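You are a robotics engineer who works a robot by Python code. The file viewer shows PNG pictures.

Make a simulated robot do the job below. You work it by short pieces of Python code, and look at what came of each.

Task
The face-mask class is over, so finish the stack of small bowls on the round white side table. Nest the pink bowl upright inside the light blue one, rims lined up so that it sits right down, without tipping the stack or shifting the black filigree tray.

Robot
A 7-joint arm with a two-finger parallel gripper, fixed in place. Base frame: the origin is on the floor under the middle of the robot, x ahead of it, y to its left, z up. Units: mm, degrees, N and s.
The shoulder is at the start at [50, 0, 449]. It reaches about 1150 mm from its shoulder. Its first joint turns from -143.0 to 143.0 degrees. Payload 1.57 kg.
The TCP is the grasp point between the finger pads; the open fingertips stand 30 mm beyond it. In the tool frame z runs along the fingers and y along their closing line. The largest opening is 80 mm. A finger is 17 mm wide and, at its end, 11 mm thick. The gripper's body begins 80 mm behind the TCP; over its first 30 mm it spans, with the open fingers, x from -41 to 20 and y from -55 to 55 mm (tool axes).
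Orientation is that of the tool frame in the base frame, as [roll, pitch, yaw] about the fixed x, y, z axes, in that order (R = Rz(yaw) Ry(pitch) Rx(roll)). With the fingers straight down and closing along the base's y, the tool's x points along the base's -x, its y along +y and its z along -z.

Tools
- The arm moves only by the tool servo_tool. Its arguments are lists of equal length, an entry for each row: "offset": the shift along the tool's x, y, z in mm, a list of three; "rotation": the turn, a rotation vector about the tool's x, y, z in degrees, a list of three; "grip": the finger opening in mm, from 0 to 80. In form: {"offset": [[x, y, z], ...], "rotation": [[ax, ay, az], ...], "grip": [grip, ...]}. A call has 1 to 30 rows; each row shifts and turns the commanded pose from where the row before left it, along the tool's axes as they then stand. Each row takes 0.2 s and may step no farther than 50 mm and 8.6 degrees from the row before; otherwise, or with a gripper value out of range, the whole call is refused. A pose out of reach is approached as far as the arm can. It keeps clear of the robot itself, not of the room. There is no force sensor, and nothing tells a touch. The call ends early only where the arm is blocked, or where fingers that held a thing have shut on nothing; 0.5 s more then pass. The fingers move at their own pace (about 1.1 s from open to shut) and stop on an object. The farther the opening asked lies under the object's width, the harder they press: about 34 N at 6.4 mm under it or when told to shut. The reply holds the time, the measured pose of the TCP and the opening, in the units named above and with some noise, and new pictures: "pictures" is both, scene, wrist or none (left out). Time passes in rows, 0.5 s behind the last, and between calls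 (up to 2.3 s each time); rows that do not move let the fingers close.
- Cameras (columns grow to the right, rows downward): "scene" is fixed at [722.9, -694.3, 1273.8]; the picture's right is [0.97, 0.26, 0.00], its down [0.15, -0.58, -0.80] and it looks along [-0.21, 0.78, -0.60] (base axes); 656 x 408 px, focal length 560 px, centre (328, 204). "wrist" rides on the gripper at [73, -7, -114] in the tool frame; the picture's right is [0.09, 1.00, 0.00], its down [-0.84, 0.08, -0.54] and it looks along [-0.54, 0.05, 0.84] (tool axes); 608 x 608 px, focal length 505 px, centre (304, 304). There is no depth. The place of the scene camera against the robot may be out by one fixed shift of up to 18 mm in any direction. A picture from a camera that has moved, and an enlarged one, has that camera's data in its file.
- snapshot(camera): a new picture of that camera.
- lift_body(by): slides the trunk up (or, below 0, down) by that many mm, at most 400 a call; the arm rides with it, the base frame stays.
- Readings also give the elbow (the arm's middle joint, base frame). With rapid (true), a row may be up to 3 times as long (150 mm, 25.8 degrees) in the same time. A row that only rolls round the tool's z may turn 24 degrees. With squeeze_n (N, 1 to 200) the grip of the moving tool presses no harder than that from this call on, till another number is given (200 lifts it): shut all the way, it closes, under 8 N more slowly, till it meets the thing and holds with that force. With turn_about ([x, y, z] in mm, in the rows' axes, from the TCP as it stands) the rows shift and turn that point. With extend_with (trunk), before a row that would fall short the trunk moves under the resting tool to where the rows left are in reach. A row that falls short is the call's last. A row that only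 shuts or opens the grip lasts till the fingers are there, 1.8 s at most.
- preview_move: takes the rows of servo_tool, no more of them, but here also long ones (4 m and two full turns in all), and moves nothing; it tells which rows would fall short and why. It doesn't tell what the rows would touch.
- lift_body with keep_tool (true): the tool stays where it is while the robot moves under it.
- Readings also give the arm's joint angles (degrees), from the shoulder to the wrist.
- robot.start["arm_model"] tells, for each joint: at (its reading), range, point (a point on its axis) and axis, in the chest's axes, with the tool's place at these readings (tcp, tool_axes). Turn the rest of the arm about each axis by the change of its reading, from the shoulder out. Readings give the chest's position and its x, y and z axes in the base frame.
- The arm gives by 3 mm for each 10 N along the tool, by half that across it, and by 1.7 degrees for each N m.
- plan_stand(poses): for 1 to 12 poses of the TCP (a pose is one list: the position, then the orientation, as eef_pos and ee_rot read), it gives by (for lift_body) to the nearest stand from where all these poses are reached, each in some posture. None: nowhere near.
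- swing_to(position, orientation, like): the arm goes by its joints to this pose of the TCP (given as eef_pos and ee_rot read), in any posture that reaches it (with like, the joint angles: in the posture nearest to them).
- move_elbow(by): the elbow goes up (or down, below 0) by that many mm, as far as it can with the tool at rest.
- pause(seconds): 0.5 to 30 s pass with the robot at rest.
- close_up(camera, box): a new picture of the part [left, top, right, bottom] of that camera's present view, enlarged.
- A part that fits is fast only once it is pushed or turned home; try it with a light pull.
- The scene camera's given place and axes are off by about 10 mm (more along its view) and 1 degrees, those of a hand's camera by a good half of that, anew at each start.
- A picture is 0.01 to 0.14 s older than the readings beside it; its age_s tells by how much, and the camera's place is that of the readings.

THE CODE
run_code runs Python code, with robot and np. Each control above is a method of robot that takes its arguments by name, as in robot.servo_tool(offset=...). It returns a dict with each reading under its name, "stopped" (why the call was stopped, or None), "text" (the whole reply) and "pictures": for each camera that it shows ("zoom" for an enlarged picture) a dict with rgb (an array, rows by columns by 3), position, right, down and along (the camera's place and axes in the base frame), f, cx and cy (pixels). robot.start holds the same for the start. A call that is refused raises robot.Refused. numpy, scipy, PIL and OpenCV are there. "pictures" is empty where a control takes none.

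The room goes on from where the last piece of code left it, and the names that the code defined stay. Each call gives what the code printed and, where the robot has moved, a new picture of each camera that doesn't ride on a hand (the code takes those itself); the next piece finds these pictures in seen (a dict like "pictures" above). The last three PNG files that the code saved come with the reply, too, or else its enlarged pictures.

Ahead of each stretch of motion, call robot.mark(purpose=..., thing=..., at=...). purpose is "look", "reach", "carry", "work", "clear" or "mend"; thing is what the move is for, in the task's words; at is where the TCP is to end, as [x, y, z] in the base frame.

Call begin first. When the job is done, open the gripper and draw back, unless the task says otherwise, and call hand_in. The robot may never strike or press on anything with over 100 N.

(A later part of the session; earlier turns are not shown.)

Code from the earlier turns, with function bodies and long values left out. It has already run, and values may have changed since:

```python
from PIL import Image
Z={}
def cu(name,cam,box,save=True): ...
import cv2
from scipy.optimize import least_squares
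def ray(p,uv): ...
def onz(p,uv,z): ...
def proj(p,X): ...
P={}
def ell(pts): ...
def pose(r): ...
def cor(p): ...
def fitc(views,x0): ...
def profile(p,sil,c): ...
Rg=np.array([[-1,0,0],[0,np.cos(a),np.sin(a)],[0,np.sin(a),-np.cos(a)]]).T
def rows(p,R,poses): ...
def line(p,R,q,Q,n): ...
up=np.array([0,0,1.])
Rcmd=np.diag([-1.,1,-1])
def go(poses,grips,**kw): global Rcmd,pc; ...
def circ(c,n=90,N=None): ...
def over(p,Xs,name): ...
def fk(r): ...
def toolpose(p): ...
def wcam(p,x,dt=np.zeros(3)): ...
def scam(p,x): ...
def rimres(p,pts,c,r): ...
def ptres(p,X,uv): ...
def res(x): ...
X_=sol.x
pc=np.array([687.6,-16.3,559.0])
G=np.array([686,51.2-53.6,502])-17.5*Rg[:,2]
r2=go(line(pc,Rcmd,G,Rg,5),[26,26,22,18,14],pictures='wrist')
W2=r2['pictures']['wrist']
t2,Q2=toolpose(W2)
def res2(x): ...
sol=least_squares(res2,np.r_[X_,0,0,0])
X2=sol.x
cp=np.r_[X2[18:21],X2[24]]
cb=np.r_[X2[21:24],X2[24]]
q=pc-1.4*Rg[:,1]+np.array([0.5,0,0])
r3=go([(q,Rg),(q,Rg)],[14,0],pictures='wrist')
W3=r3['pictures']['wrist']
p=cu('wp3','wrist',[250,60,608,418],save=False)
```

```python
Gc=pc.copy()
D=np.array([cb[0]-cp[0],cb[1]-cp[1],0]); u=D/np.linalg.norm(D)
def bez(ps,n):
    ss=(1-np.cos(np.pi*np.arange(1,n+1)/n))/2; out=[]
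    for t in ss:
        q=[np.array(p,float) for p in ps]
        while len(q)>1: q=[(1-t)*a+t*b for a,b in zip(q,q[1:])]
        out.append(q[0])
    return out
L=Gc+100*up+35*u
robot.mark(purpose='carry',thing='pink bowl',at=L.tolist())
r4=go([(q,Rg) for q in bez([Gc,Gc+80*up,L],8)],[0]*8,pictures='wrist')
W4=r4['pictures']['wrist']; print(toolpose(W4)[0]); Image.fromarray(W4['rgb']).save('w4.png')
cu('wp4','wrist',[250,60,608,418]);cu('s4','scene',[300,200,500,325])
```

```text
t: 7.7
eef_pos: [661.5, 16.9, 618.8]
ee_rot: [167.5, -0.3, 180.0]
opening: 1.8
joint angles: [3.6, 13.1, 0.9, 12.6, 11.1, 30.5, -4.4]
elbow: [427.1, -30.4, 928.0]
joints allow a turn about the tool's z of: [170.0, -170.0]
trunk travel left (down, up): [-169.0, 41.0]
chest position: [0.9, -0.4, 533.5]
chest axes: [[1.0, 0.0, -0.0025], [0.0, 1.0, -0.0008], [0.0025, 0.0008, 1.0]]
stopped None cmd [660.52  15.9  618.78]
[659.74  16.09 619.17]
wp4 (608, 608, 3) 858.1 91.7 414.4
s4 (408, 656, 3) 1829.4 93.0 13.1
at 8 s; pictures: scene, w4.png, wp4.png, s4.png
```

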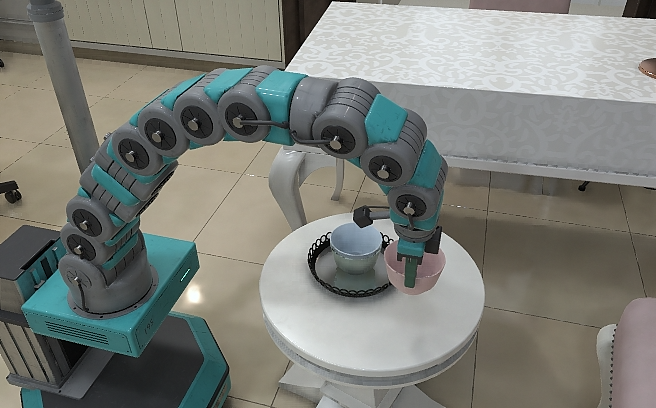

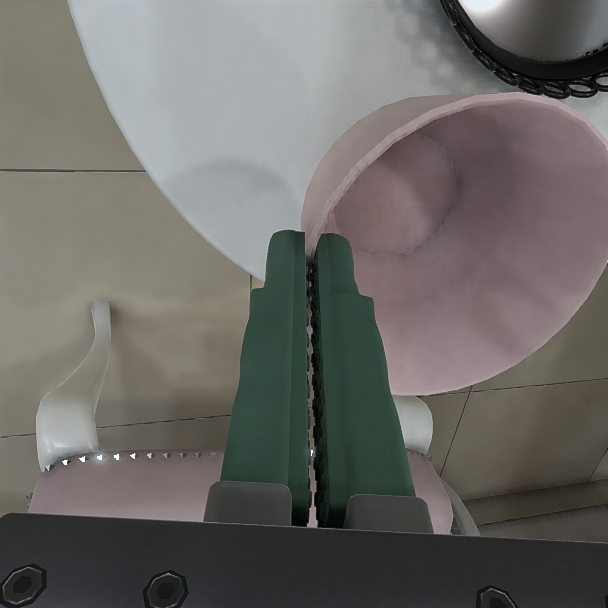

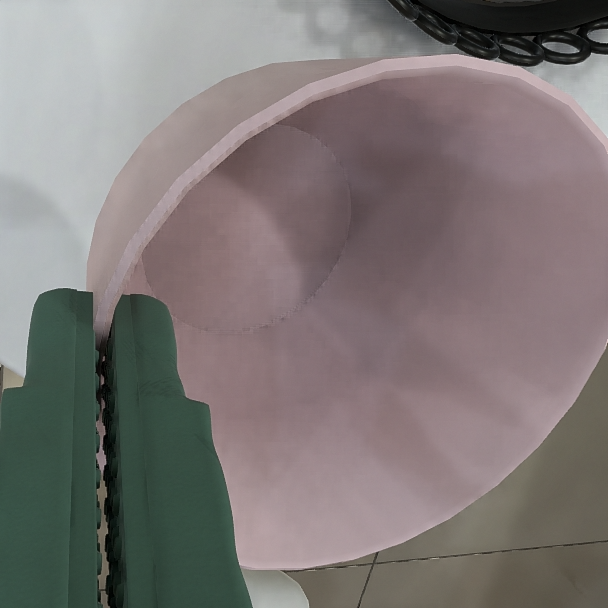

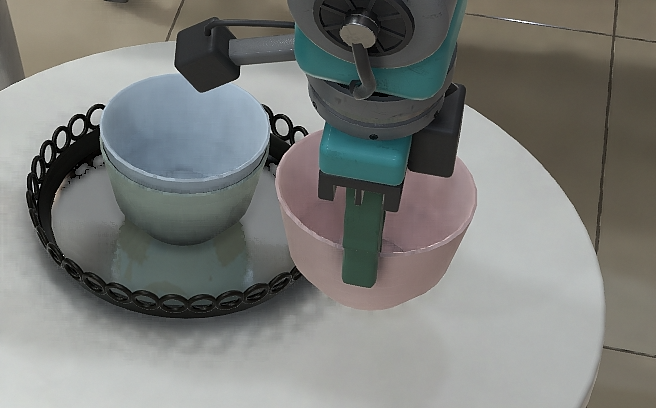

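```python
H=Gc+D+np.array([0,1.0,74])
robot.mark(purpose='carry',thing='pink bowl',at=H.tolist())
path=bez([L,L+60*u+15*up,H+45*up,H],12); print(np.array(path)-H)
r5=go([(q,Rg) for q in path],[0]*12,pictures='wrist')
W5=r5['pictures']['wrist']; print(toolpose(W5)[0])
p=cu('wp5','wrist',[208,10,608,410]);over(wcam(p,X2),[circ(cb)],'o.png');cu('s5','scene',[292,195,422,276])
```

```text
[[ 132.83 -120.89   26.76]
 [ 125.62 -114.37   28.85]
 [ 113.04 -102.98   31.76]
 [  95.24  -86.81   34.59]
 [  73.6   -67.13   36.21]
 [  50.87  -46.42   35.5 ]
 [  30.37  -27.73   31.78]
 [  14.85  -13.56   25.16]
 [   5.4    -4.93   16.74]
 [   1.18   -1.08    8.4 ]
 [   0.08   -0.07    2.26]
 [   0.      0.      0.  ]]
t: 10.5
eef_pos: [524.7, 141.0, 591.9]
ee_rot: [167.6, -0.3, 180.0]
opening: 1.8
joint angles: [-6.8, 6.1, -2.2, 23.3, 18.0, 22.6, 1.6]
elbow: [320.4, 52.7, 964.0]
joints allow a turn about the tool's z of: [190.0, -200.0]
trunk travel left (down, up): [-169.0, 41.0]
chest position: [0.4, 1.2, 533.9]
chest axes: [[1.0, 0.0, -0.0016], [0.0, 1.0, -0.0014], [0.0016, 0.0014, 1.0]]
stopped None cmd [525.37 138.88 592.78]
[525.54 140.89 593.17]
wp5 (608, 608, 3) 768.0 145.9 446.9
s5 (408, 656, 3) 2823.2 181.9 45.3
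at 10 s; pictures: scene, wp5.png, o.png, s5.png
```

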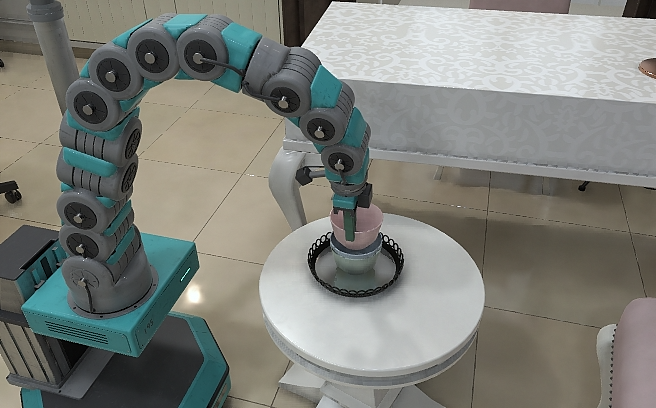

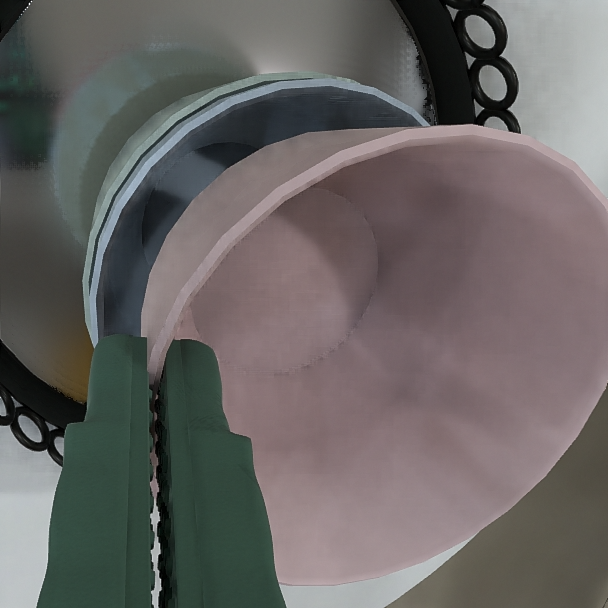

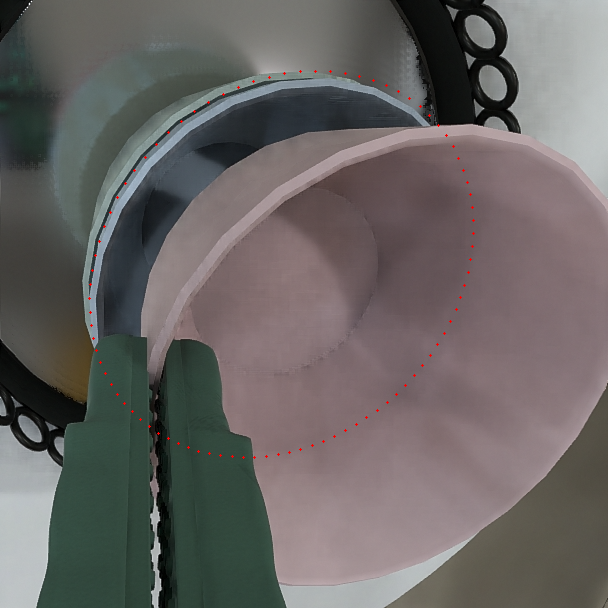

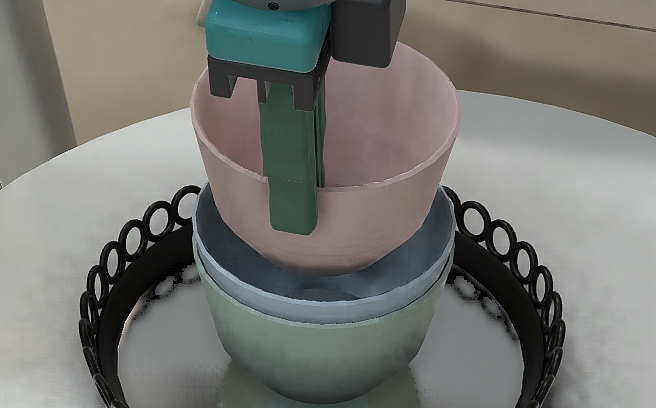

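```python
P['wp5p']=[(163,328),(184,287),(224,234),(277,187),(339,152),(409,130),(474,125),(535,138),(574,162),(600,193),(600,398),(582,430),(545,477),(500,518),(445,552),(390,574),(335,584),(290,584)]
P['wp5b']=[(89,305),(93,260),(106,218),(130,174),(162,138),(201,110),(244,90),(289,81),(332,79),(372,87),(404,102),(424,120)]
P['s5p']=[(191,104),(195,88),(205,70),(194,124),(204,143),(222,161),(248,176),(335,192),(370,188),(402,179),(430,164),(450,145),(461,122),(459,98),(447,76),(428,57),(403,43)]
P['s5b']=[(192,217),(196,197),(205,185),(193,237),(203,259),(222,279),(250,294),(285,303),(320,306),(355,304),(390,294),(420,277),(442,256),(454,232),(454,210),(446,190)]
r=X2[24]
def fit_r(views,x0):
    s=least_squares(lambda c:np.concatenate([rimres(p,pts,c,r) for p,pts in views]),x0); return s.x,np.std(s.fun)
wc=wcam(Z['wp5'],X2); sc=scam(Z['s5'],X2)
for nm,vp,vb in (('wrist',[(wc,P['wp5p'])],[(wc,P['wp5b'])]),('scene',[(sc,P['s5p'])],[(sc,P['s5b'])]),('both',[(wc,P['wp5p']),(sc,P['s5p'])],[(wc,P['wp5b']),(sc,P['s5b'])])):
    a_,e1=fit_r(vp,cb[:3]+[0,0,58]); b_,e2=fit_r(vb,cb[:3]); print(nm,a_,b_,a_-b_,e1,e2)
def fit_z(p,pts,z):
    return least_squares(lambda c:rimres(p,pts,[c[0],c[1],z],r),cb[:2]).x
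for dz in (56,58,60):
    print(dz,fit_z(wc,P['wp5p'],576.5)-fit_z(wc,P['wp5b'],576.5-dz),fit_z(sc,P['s5p'],576.5)-fit_z(sc,P['s5b'],576.5-dz))
```

```text
wrist [525.51 197.67 576.68] [526.41 196.07 516.68] [-0.9  1.6 60. ] 0.22396938875005537 0.31383634628023355
scene [523.69 199.65 575.84] [524.29 195.7  519.47] [-0.6   3.95 56.37] 0.21916739151020986 0.9818018764497229
both [524.6  197.13 577.69] [525.19 194.68 520.64] [-0.59  2.45 57.05] 0.3719720988119237 0.9484016208484545
56 [-0.45  2.88] [-0.68  4.27]
58 [-0.64  2.29] [-0.19  2.06]
60 [-0.83  1.7 ] [ 0.29 -0.15]
at 10 s; pictures: none, as the robot has not moved
```

```python
E=pc+np.array([0.4,-2.0,-43.0])
robot.mark(purpose='carry',thing='pink bowl',at=E.tolist())
path=bez([pc,E+22*up,E],8)
r6=go([(q,Rg) for q in path],[0]*8,pictures='wrist')
W6=r6['pictures']['wrist']; print(toolpose(W6)[0])
cu('wp6','wrist',[208,10,608,410]);cu('s6','scene',[302,213,412,281]);cu('wf6','wrist',[245,170,375,300])
```

```text
t: 12.3
eef_pos: [524.3, 138.8, 550.9]
ee_rot: [167.4, 0.1, 179.9]
opening: 1.8
joint angles: [-7.5, 6.7, -1.5, 24.8, 17.7, 19.9, -0.2]
elbow: [335.3, 50.9, 946.5]
joints allow a turn about the tool's z of: [190.0, -210.0]
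trunk travel left (down, up): [-169.0, 41.0]
chest position: [0.4, 1.2, 534.0]
chest axes: [[1.0, 0.0, -0.0014], [0.0, 1.0, -0.0013], [0.0014, 0.0013, 1.0]]
stopped None cmd [525.77 136.88 549.78]
[525.8  138.56 552.83]
wp6 (608, 608, 3) 768.0 145.9 446.9
s6 (408, 656, 3) 3342.5 155.1 -52.4
wf6 (608, 608, 3) 2363.0 275.9 626.7
at 12 s; pictures: scene, wp6.png, s6.png, wf6.png
```

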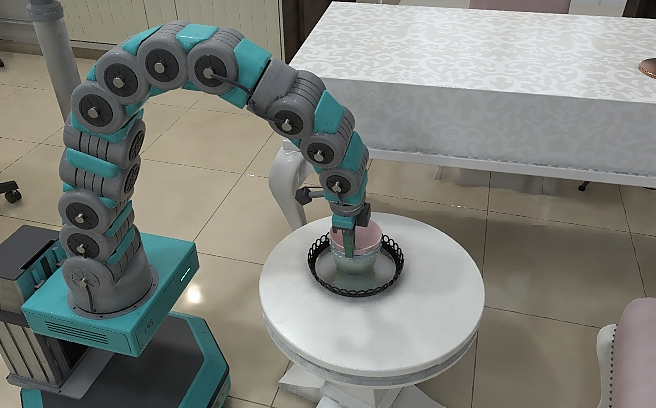

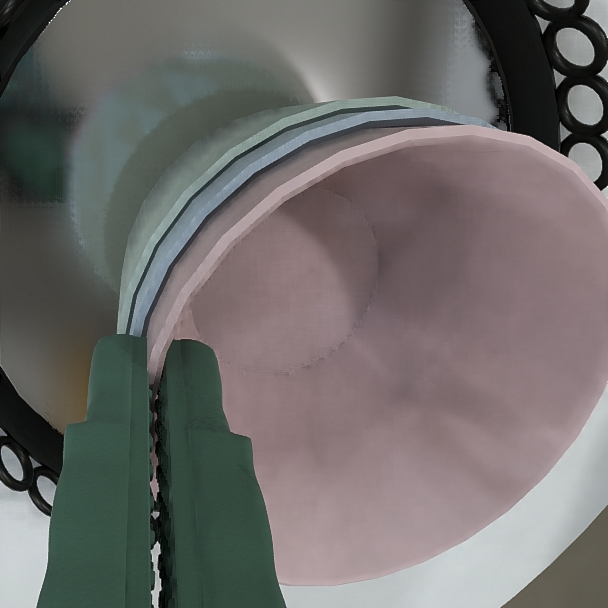

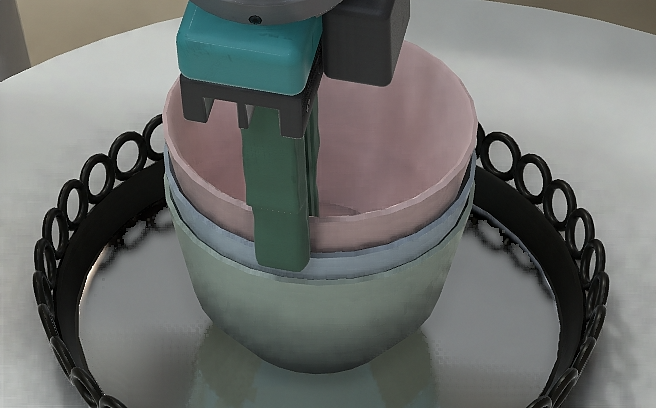

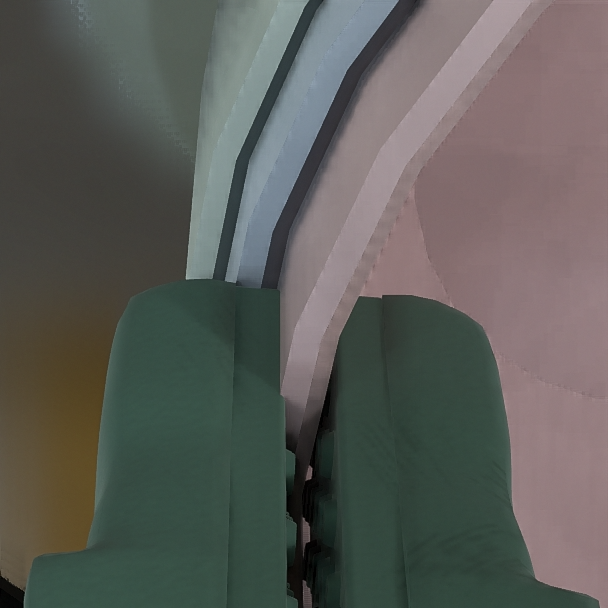

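```python
A=Z['sb']['rgb'];B=Z['s6']['rgb']
g=lambda im:cv2.cvtColor(im,cv2.COLOR_RGB2GRAY)
Image.fromarray(np.dstack([g(A),g(B),g(B)])).resize((1312,816),Image.BICUBIC).save('d.png')
cu('s6b','scene',[325,232,390,272])
print(r6['eef_pos'],toolpose(Z['wp6']))
```

```text
s6b (408, 656, 3) 5656.6 30.3 -280.4
[524.3, 138.8, 550.9] (array([525.8 , 138.56, 552.83]), array([[-1.  ,  0.  ,  0.  ],
       [ 0.  ,  0.98,  0.22],
       [-0.  ,  0.22, -0.98]]))
at 12 s; pictures: d.png, s6b.png
```

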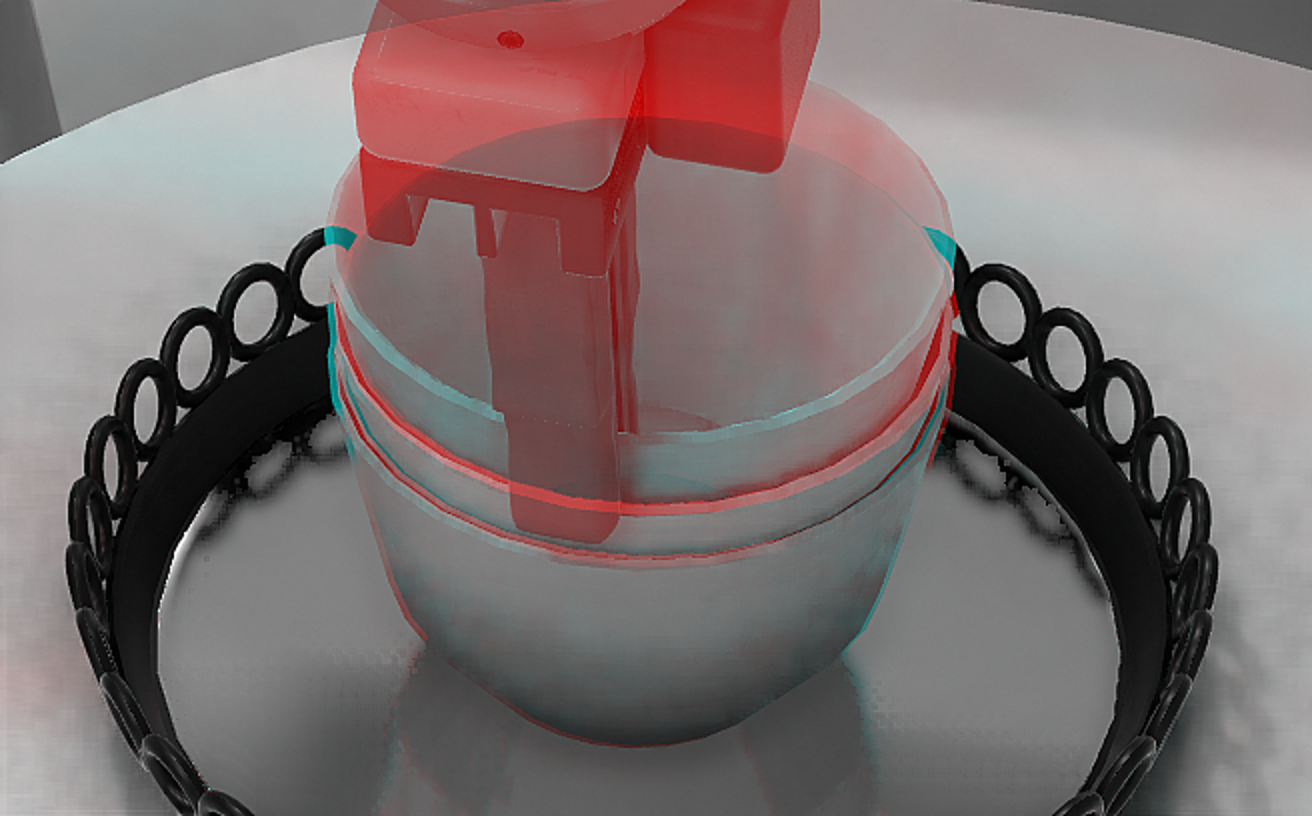

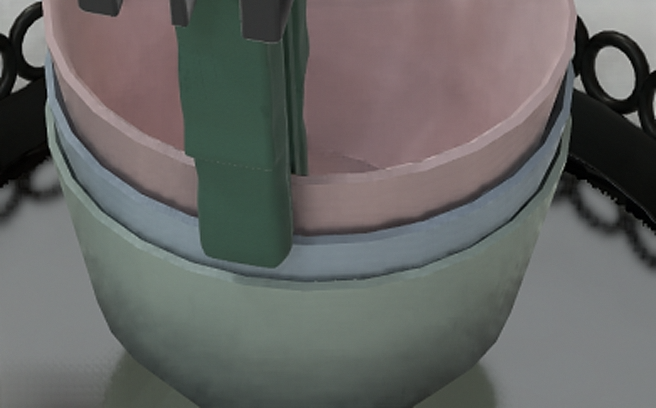

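```python
q=pc+np.array([0.7,0,2.0])
robot.mark(purpose='clear',thing='pink bowl',at=q.tolist())
r7=go([(q,Rg),(q,Rg)],[0,14],pictures='wrist')
W7=r7['pictures']['wrist']; print(toolpose(W7)[0])
cu('wp7','wrist',[208,10,608,410]);cu('s7','scene',[302,213,412,281]);cu('wf7','wrist',[245,170,375,300])
```

```text
t: 13.2
eef_pos: [525.5, 137.6, 552.1]
ee_rot: [167.7, -0.1, 179.8]
opening: 13.9
joint angles: [-7.4, 6.7, -1.6, 24.6, 17.6, 20.2, 0.0]
elbow: [336.3, 50.5, 950.9]
joints allow a turn about the tool's z of: [190.0, -210.0]
trunk travel left (down, up): [-169.0, 41.0]
chest position: [0.4, 1.2, 533.9]
chest axes: [[1.0, 0.0, -0.0016], [0.0, 1.0, -0.0014], [0.0016, 0.0014, 1.0]]
stopped None cmd [526.47 136.88 551.78]
[527.32 137.61 552.77]
wp7 (608, 608, 3) 768.0 145.9 446.9
s7 (408, 656, 3) 3342.5 155.1 -52.4
wf7 (608, 608, 3) 2363.0 275.9 626.7
at 13 s; pictures: scene, wp7.png, s7.png, wf7.png
```

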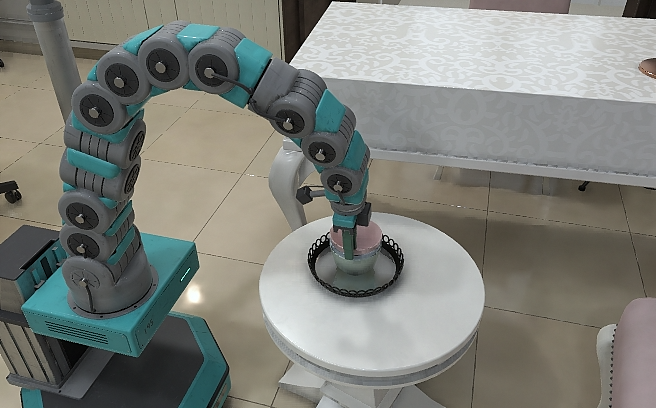

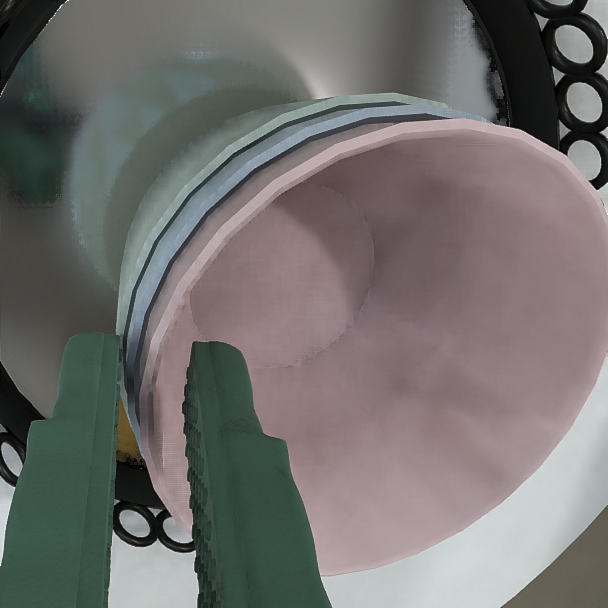

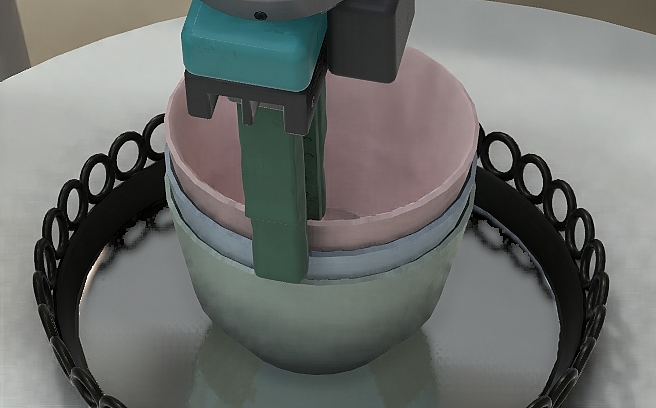

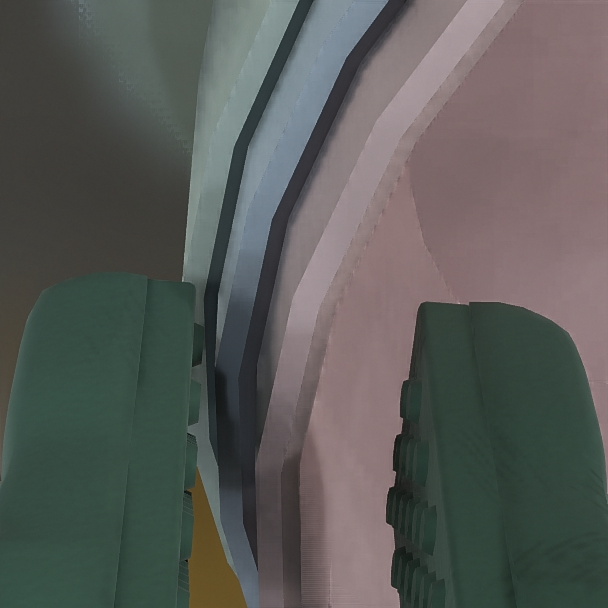

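```python
cu('s7l','scene',[322,222,362,262],save=False);cu('s7m','scene',[322,218,392,262],save=False)
Image.fromarray(Z['s7']['rgb']).crop((140,30,500,310)).resize((1440,1120),Image.LANCZOS).save('a.png')
cu('w7a','wrist',[275,130,415,270]);cu('w7b','wrist',[360,40,560,240])
```

```text
s7l (408, 656, 3) 5717.0 185.2 -183.6
s7m (408, 656, 3) 5197.2 59.1 -129.8
w7a (608, 608, 3) 2194.2 125.9 755.7
w7b (608, 608, 3) 1535.9 -170.2 802.6
at 13 s; pictures: a.png, w7a.png, w7b.png
```

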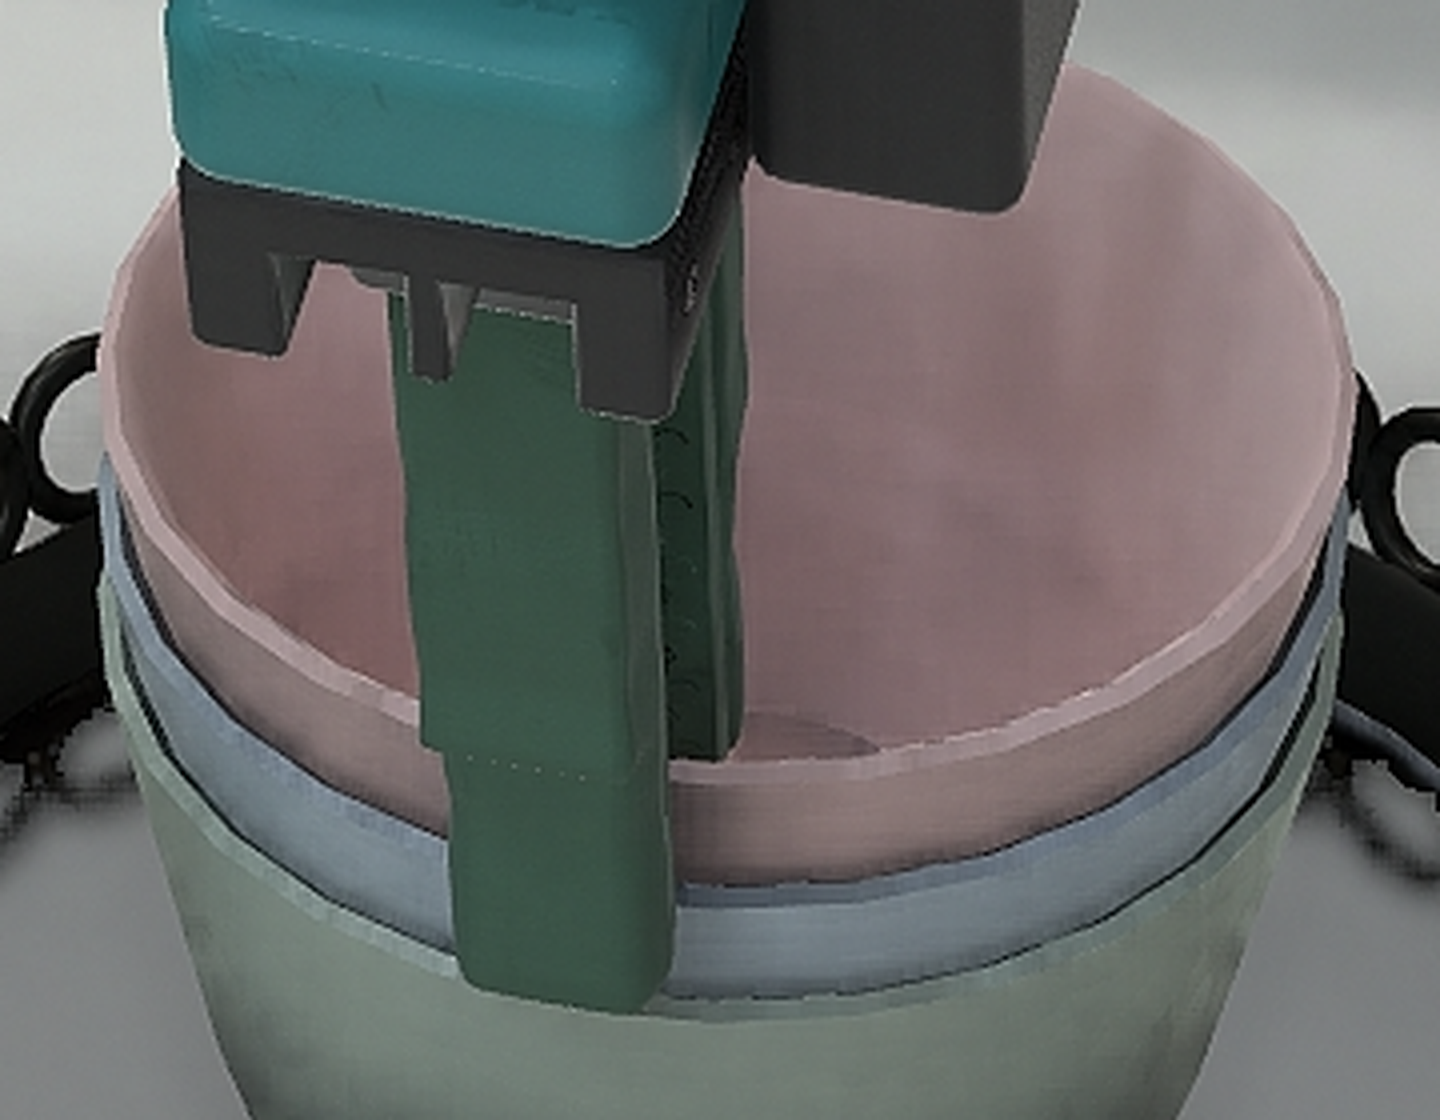

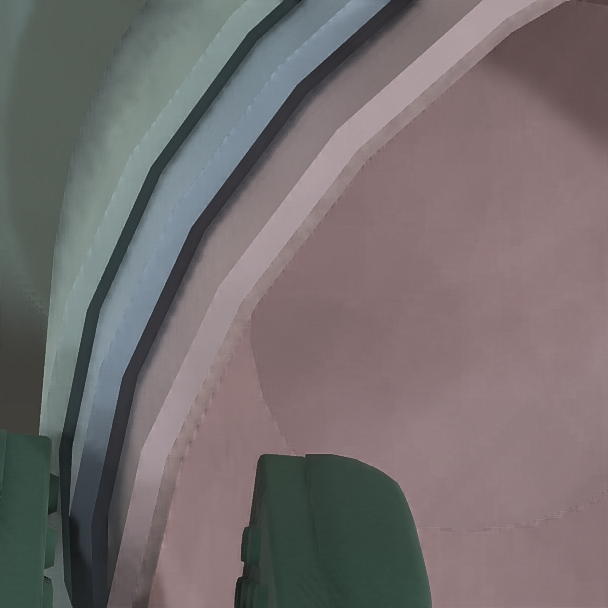

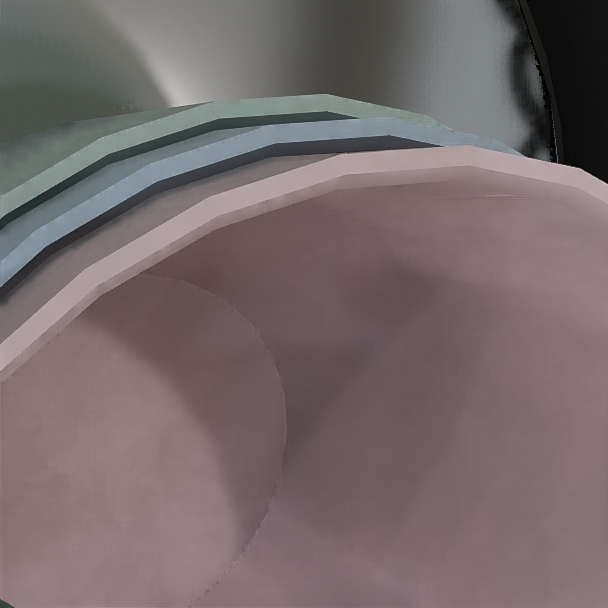

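```python
F=pc-45*Rg[:,2]+np.array([0,-8,105.])
robot.mark(purpose='clear',thing='pink bowl',at=F.tolist())
path=bez([pc,pc-70*Rg[:,2],F],9)
r8=go([(q,Rg) for q in path],[14,14,16,28,42,56,70,80,80],pictures='wrist')
Image.fromarray(r8['pictures']['wrist']['rgb']).save('w8.png')
B=cu('s8','scene',[302,213,412,281])['rgb']
Image.fromarray(np.dstack([g(A),g(B),g(B)])).resize((1312,816),Image.BICUBIC).save('d.png')
```

```text
t: 15.4
eef_pos: [526.5, 119.4, 700.7]
ee_rot: [167.8, 0.0, 179.7]
opening: 79.7
joint angles: [-3.3, 5.3, -2.0, 18.6, 16.3, 29.6, 4.5]
elbow: [292.1, 32.1, 1011.4]
joints allow a turn about the tool's z of: [180.0, -200.0]
trunk travel left (down, up): [-169.0, 41.0]
chest position: [0.4, 1.2, 533.9]
chest axes: [[1.0, 0.0, -0.0014], [0.0, 1.0, -0.0013], [0.0014, 0.0013, 1.0]]
stopped None cmd [526.47 119.14 700.72]
s8 (408, 656, 3) 3342.5 155.1 -52.4
at 15 s; pictures: scene, w8.png, s8.png, d.png
```

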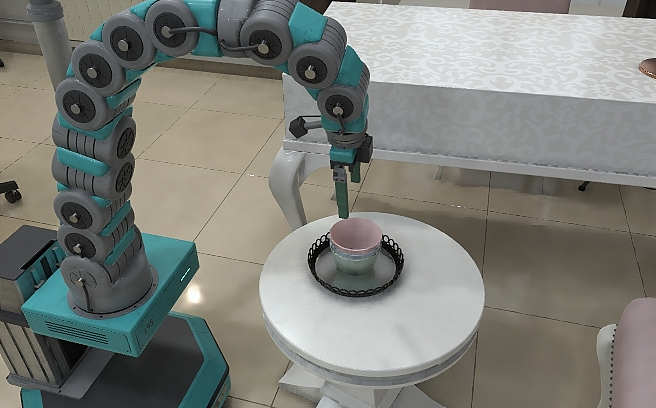

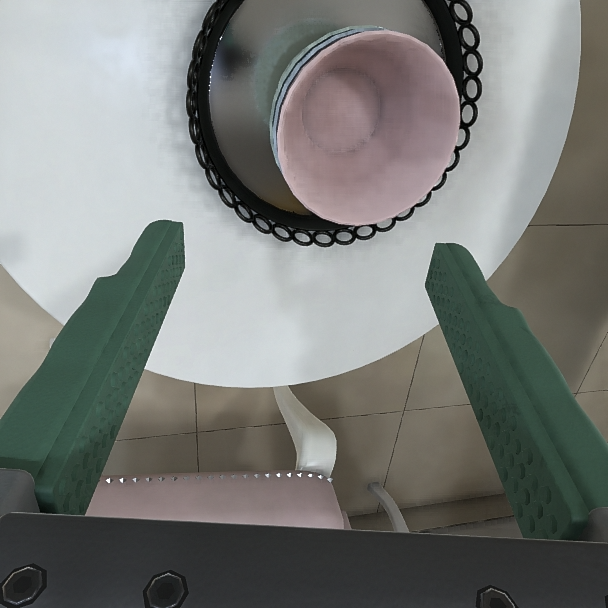

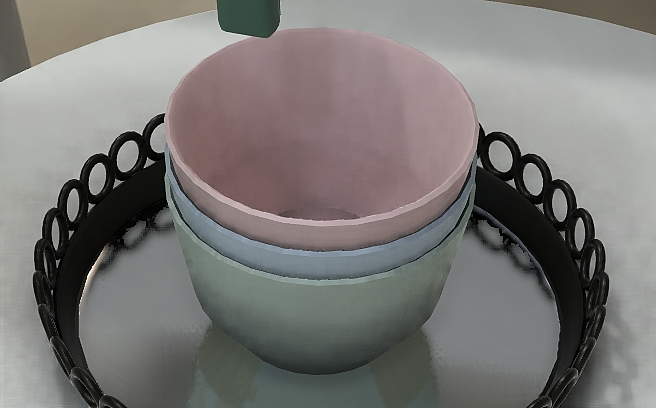

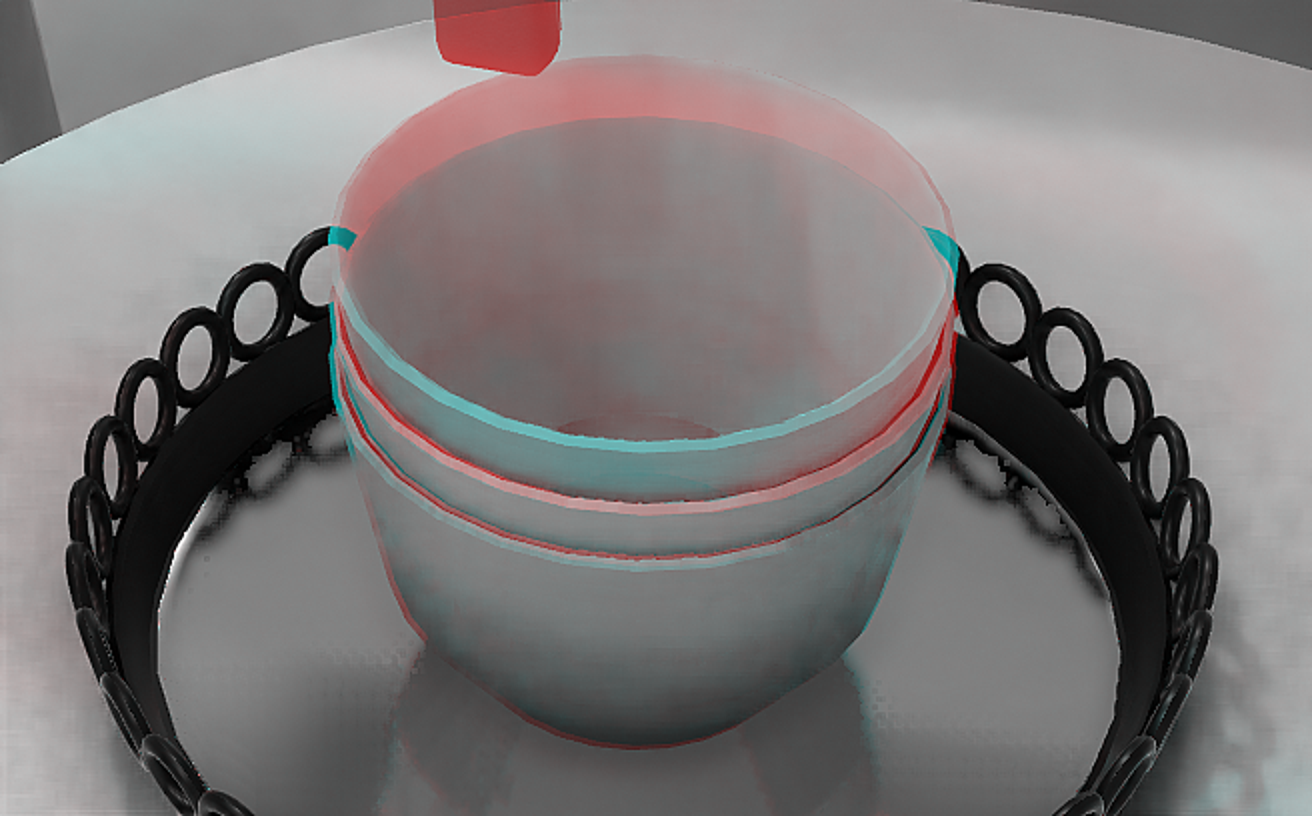

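Request:
hand_in()

```text
Handed in.
```

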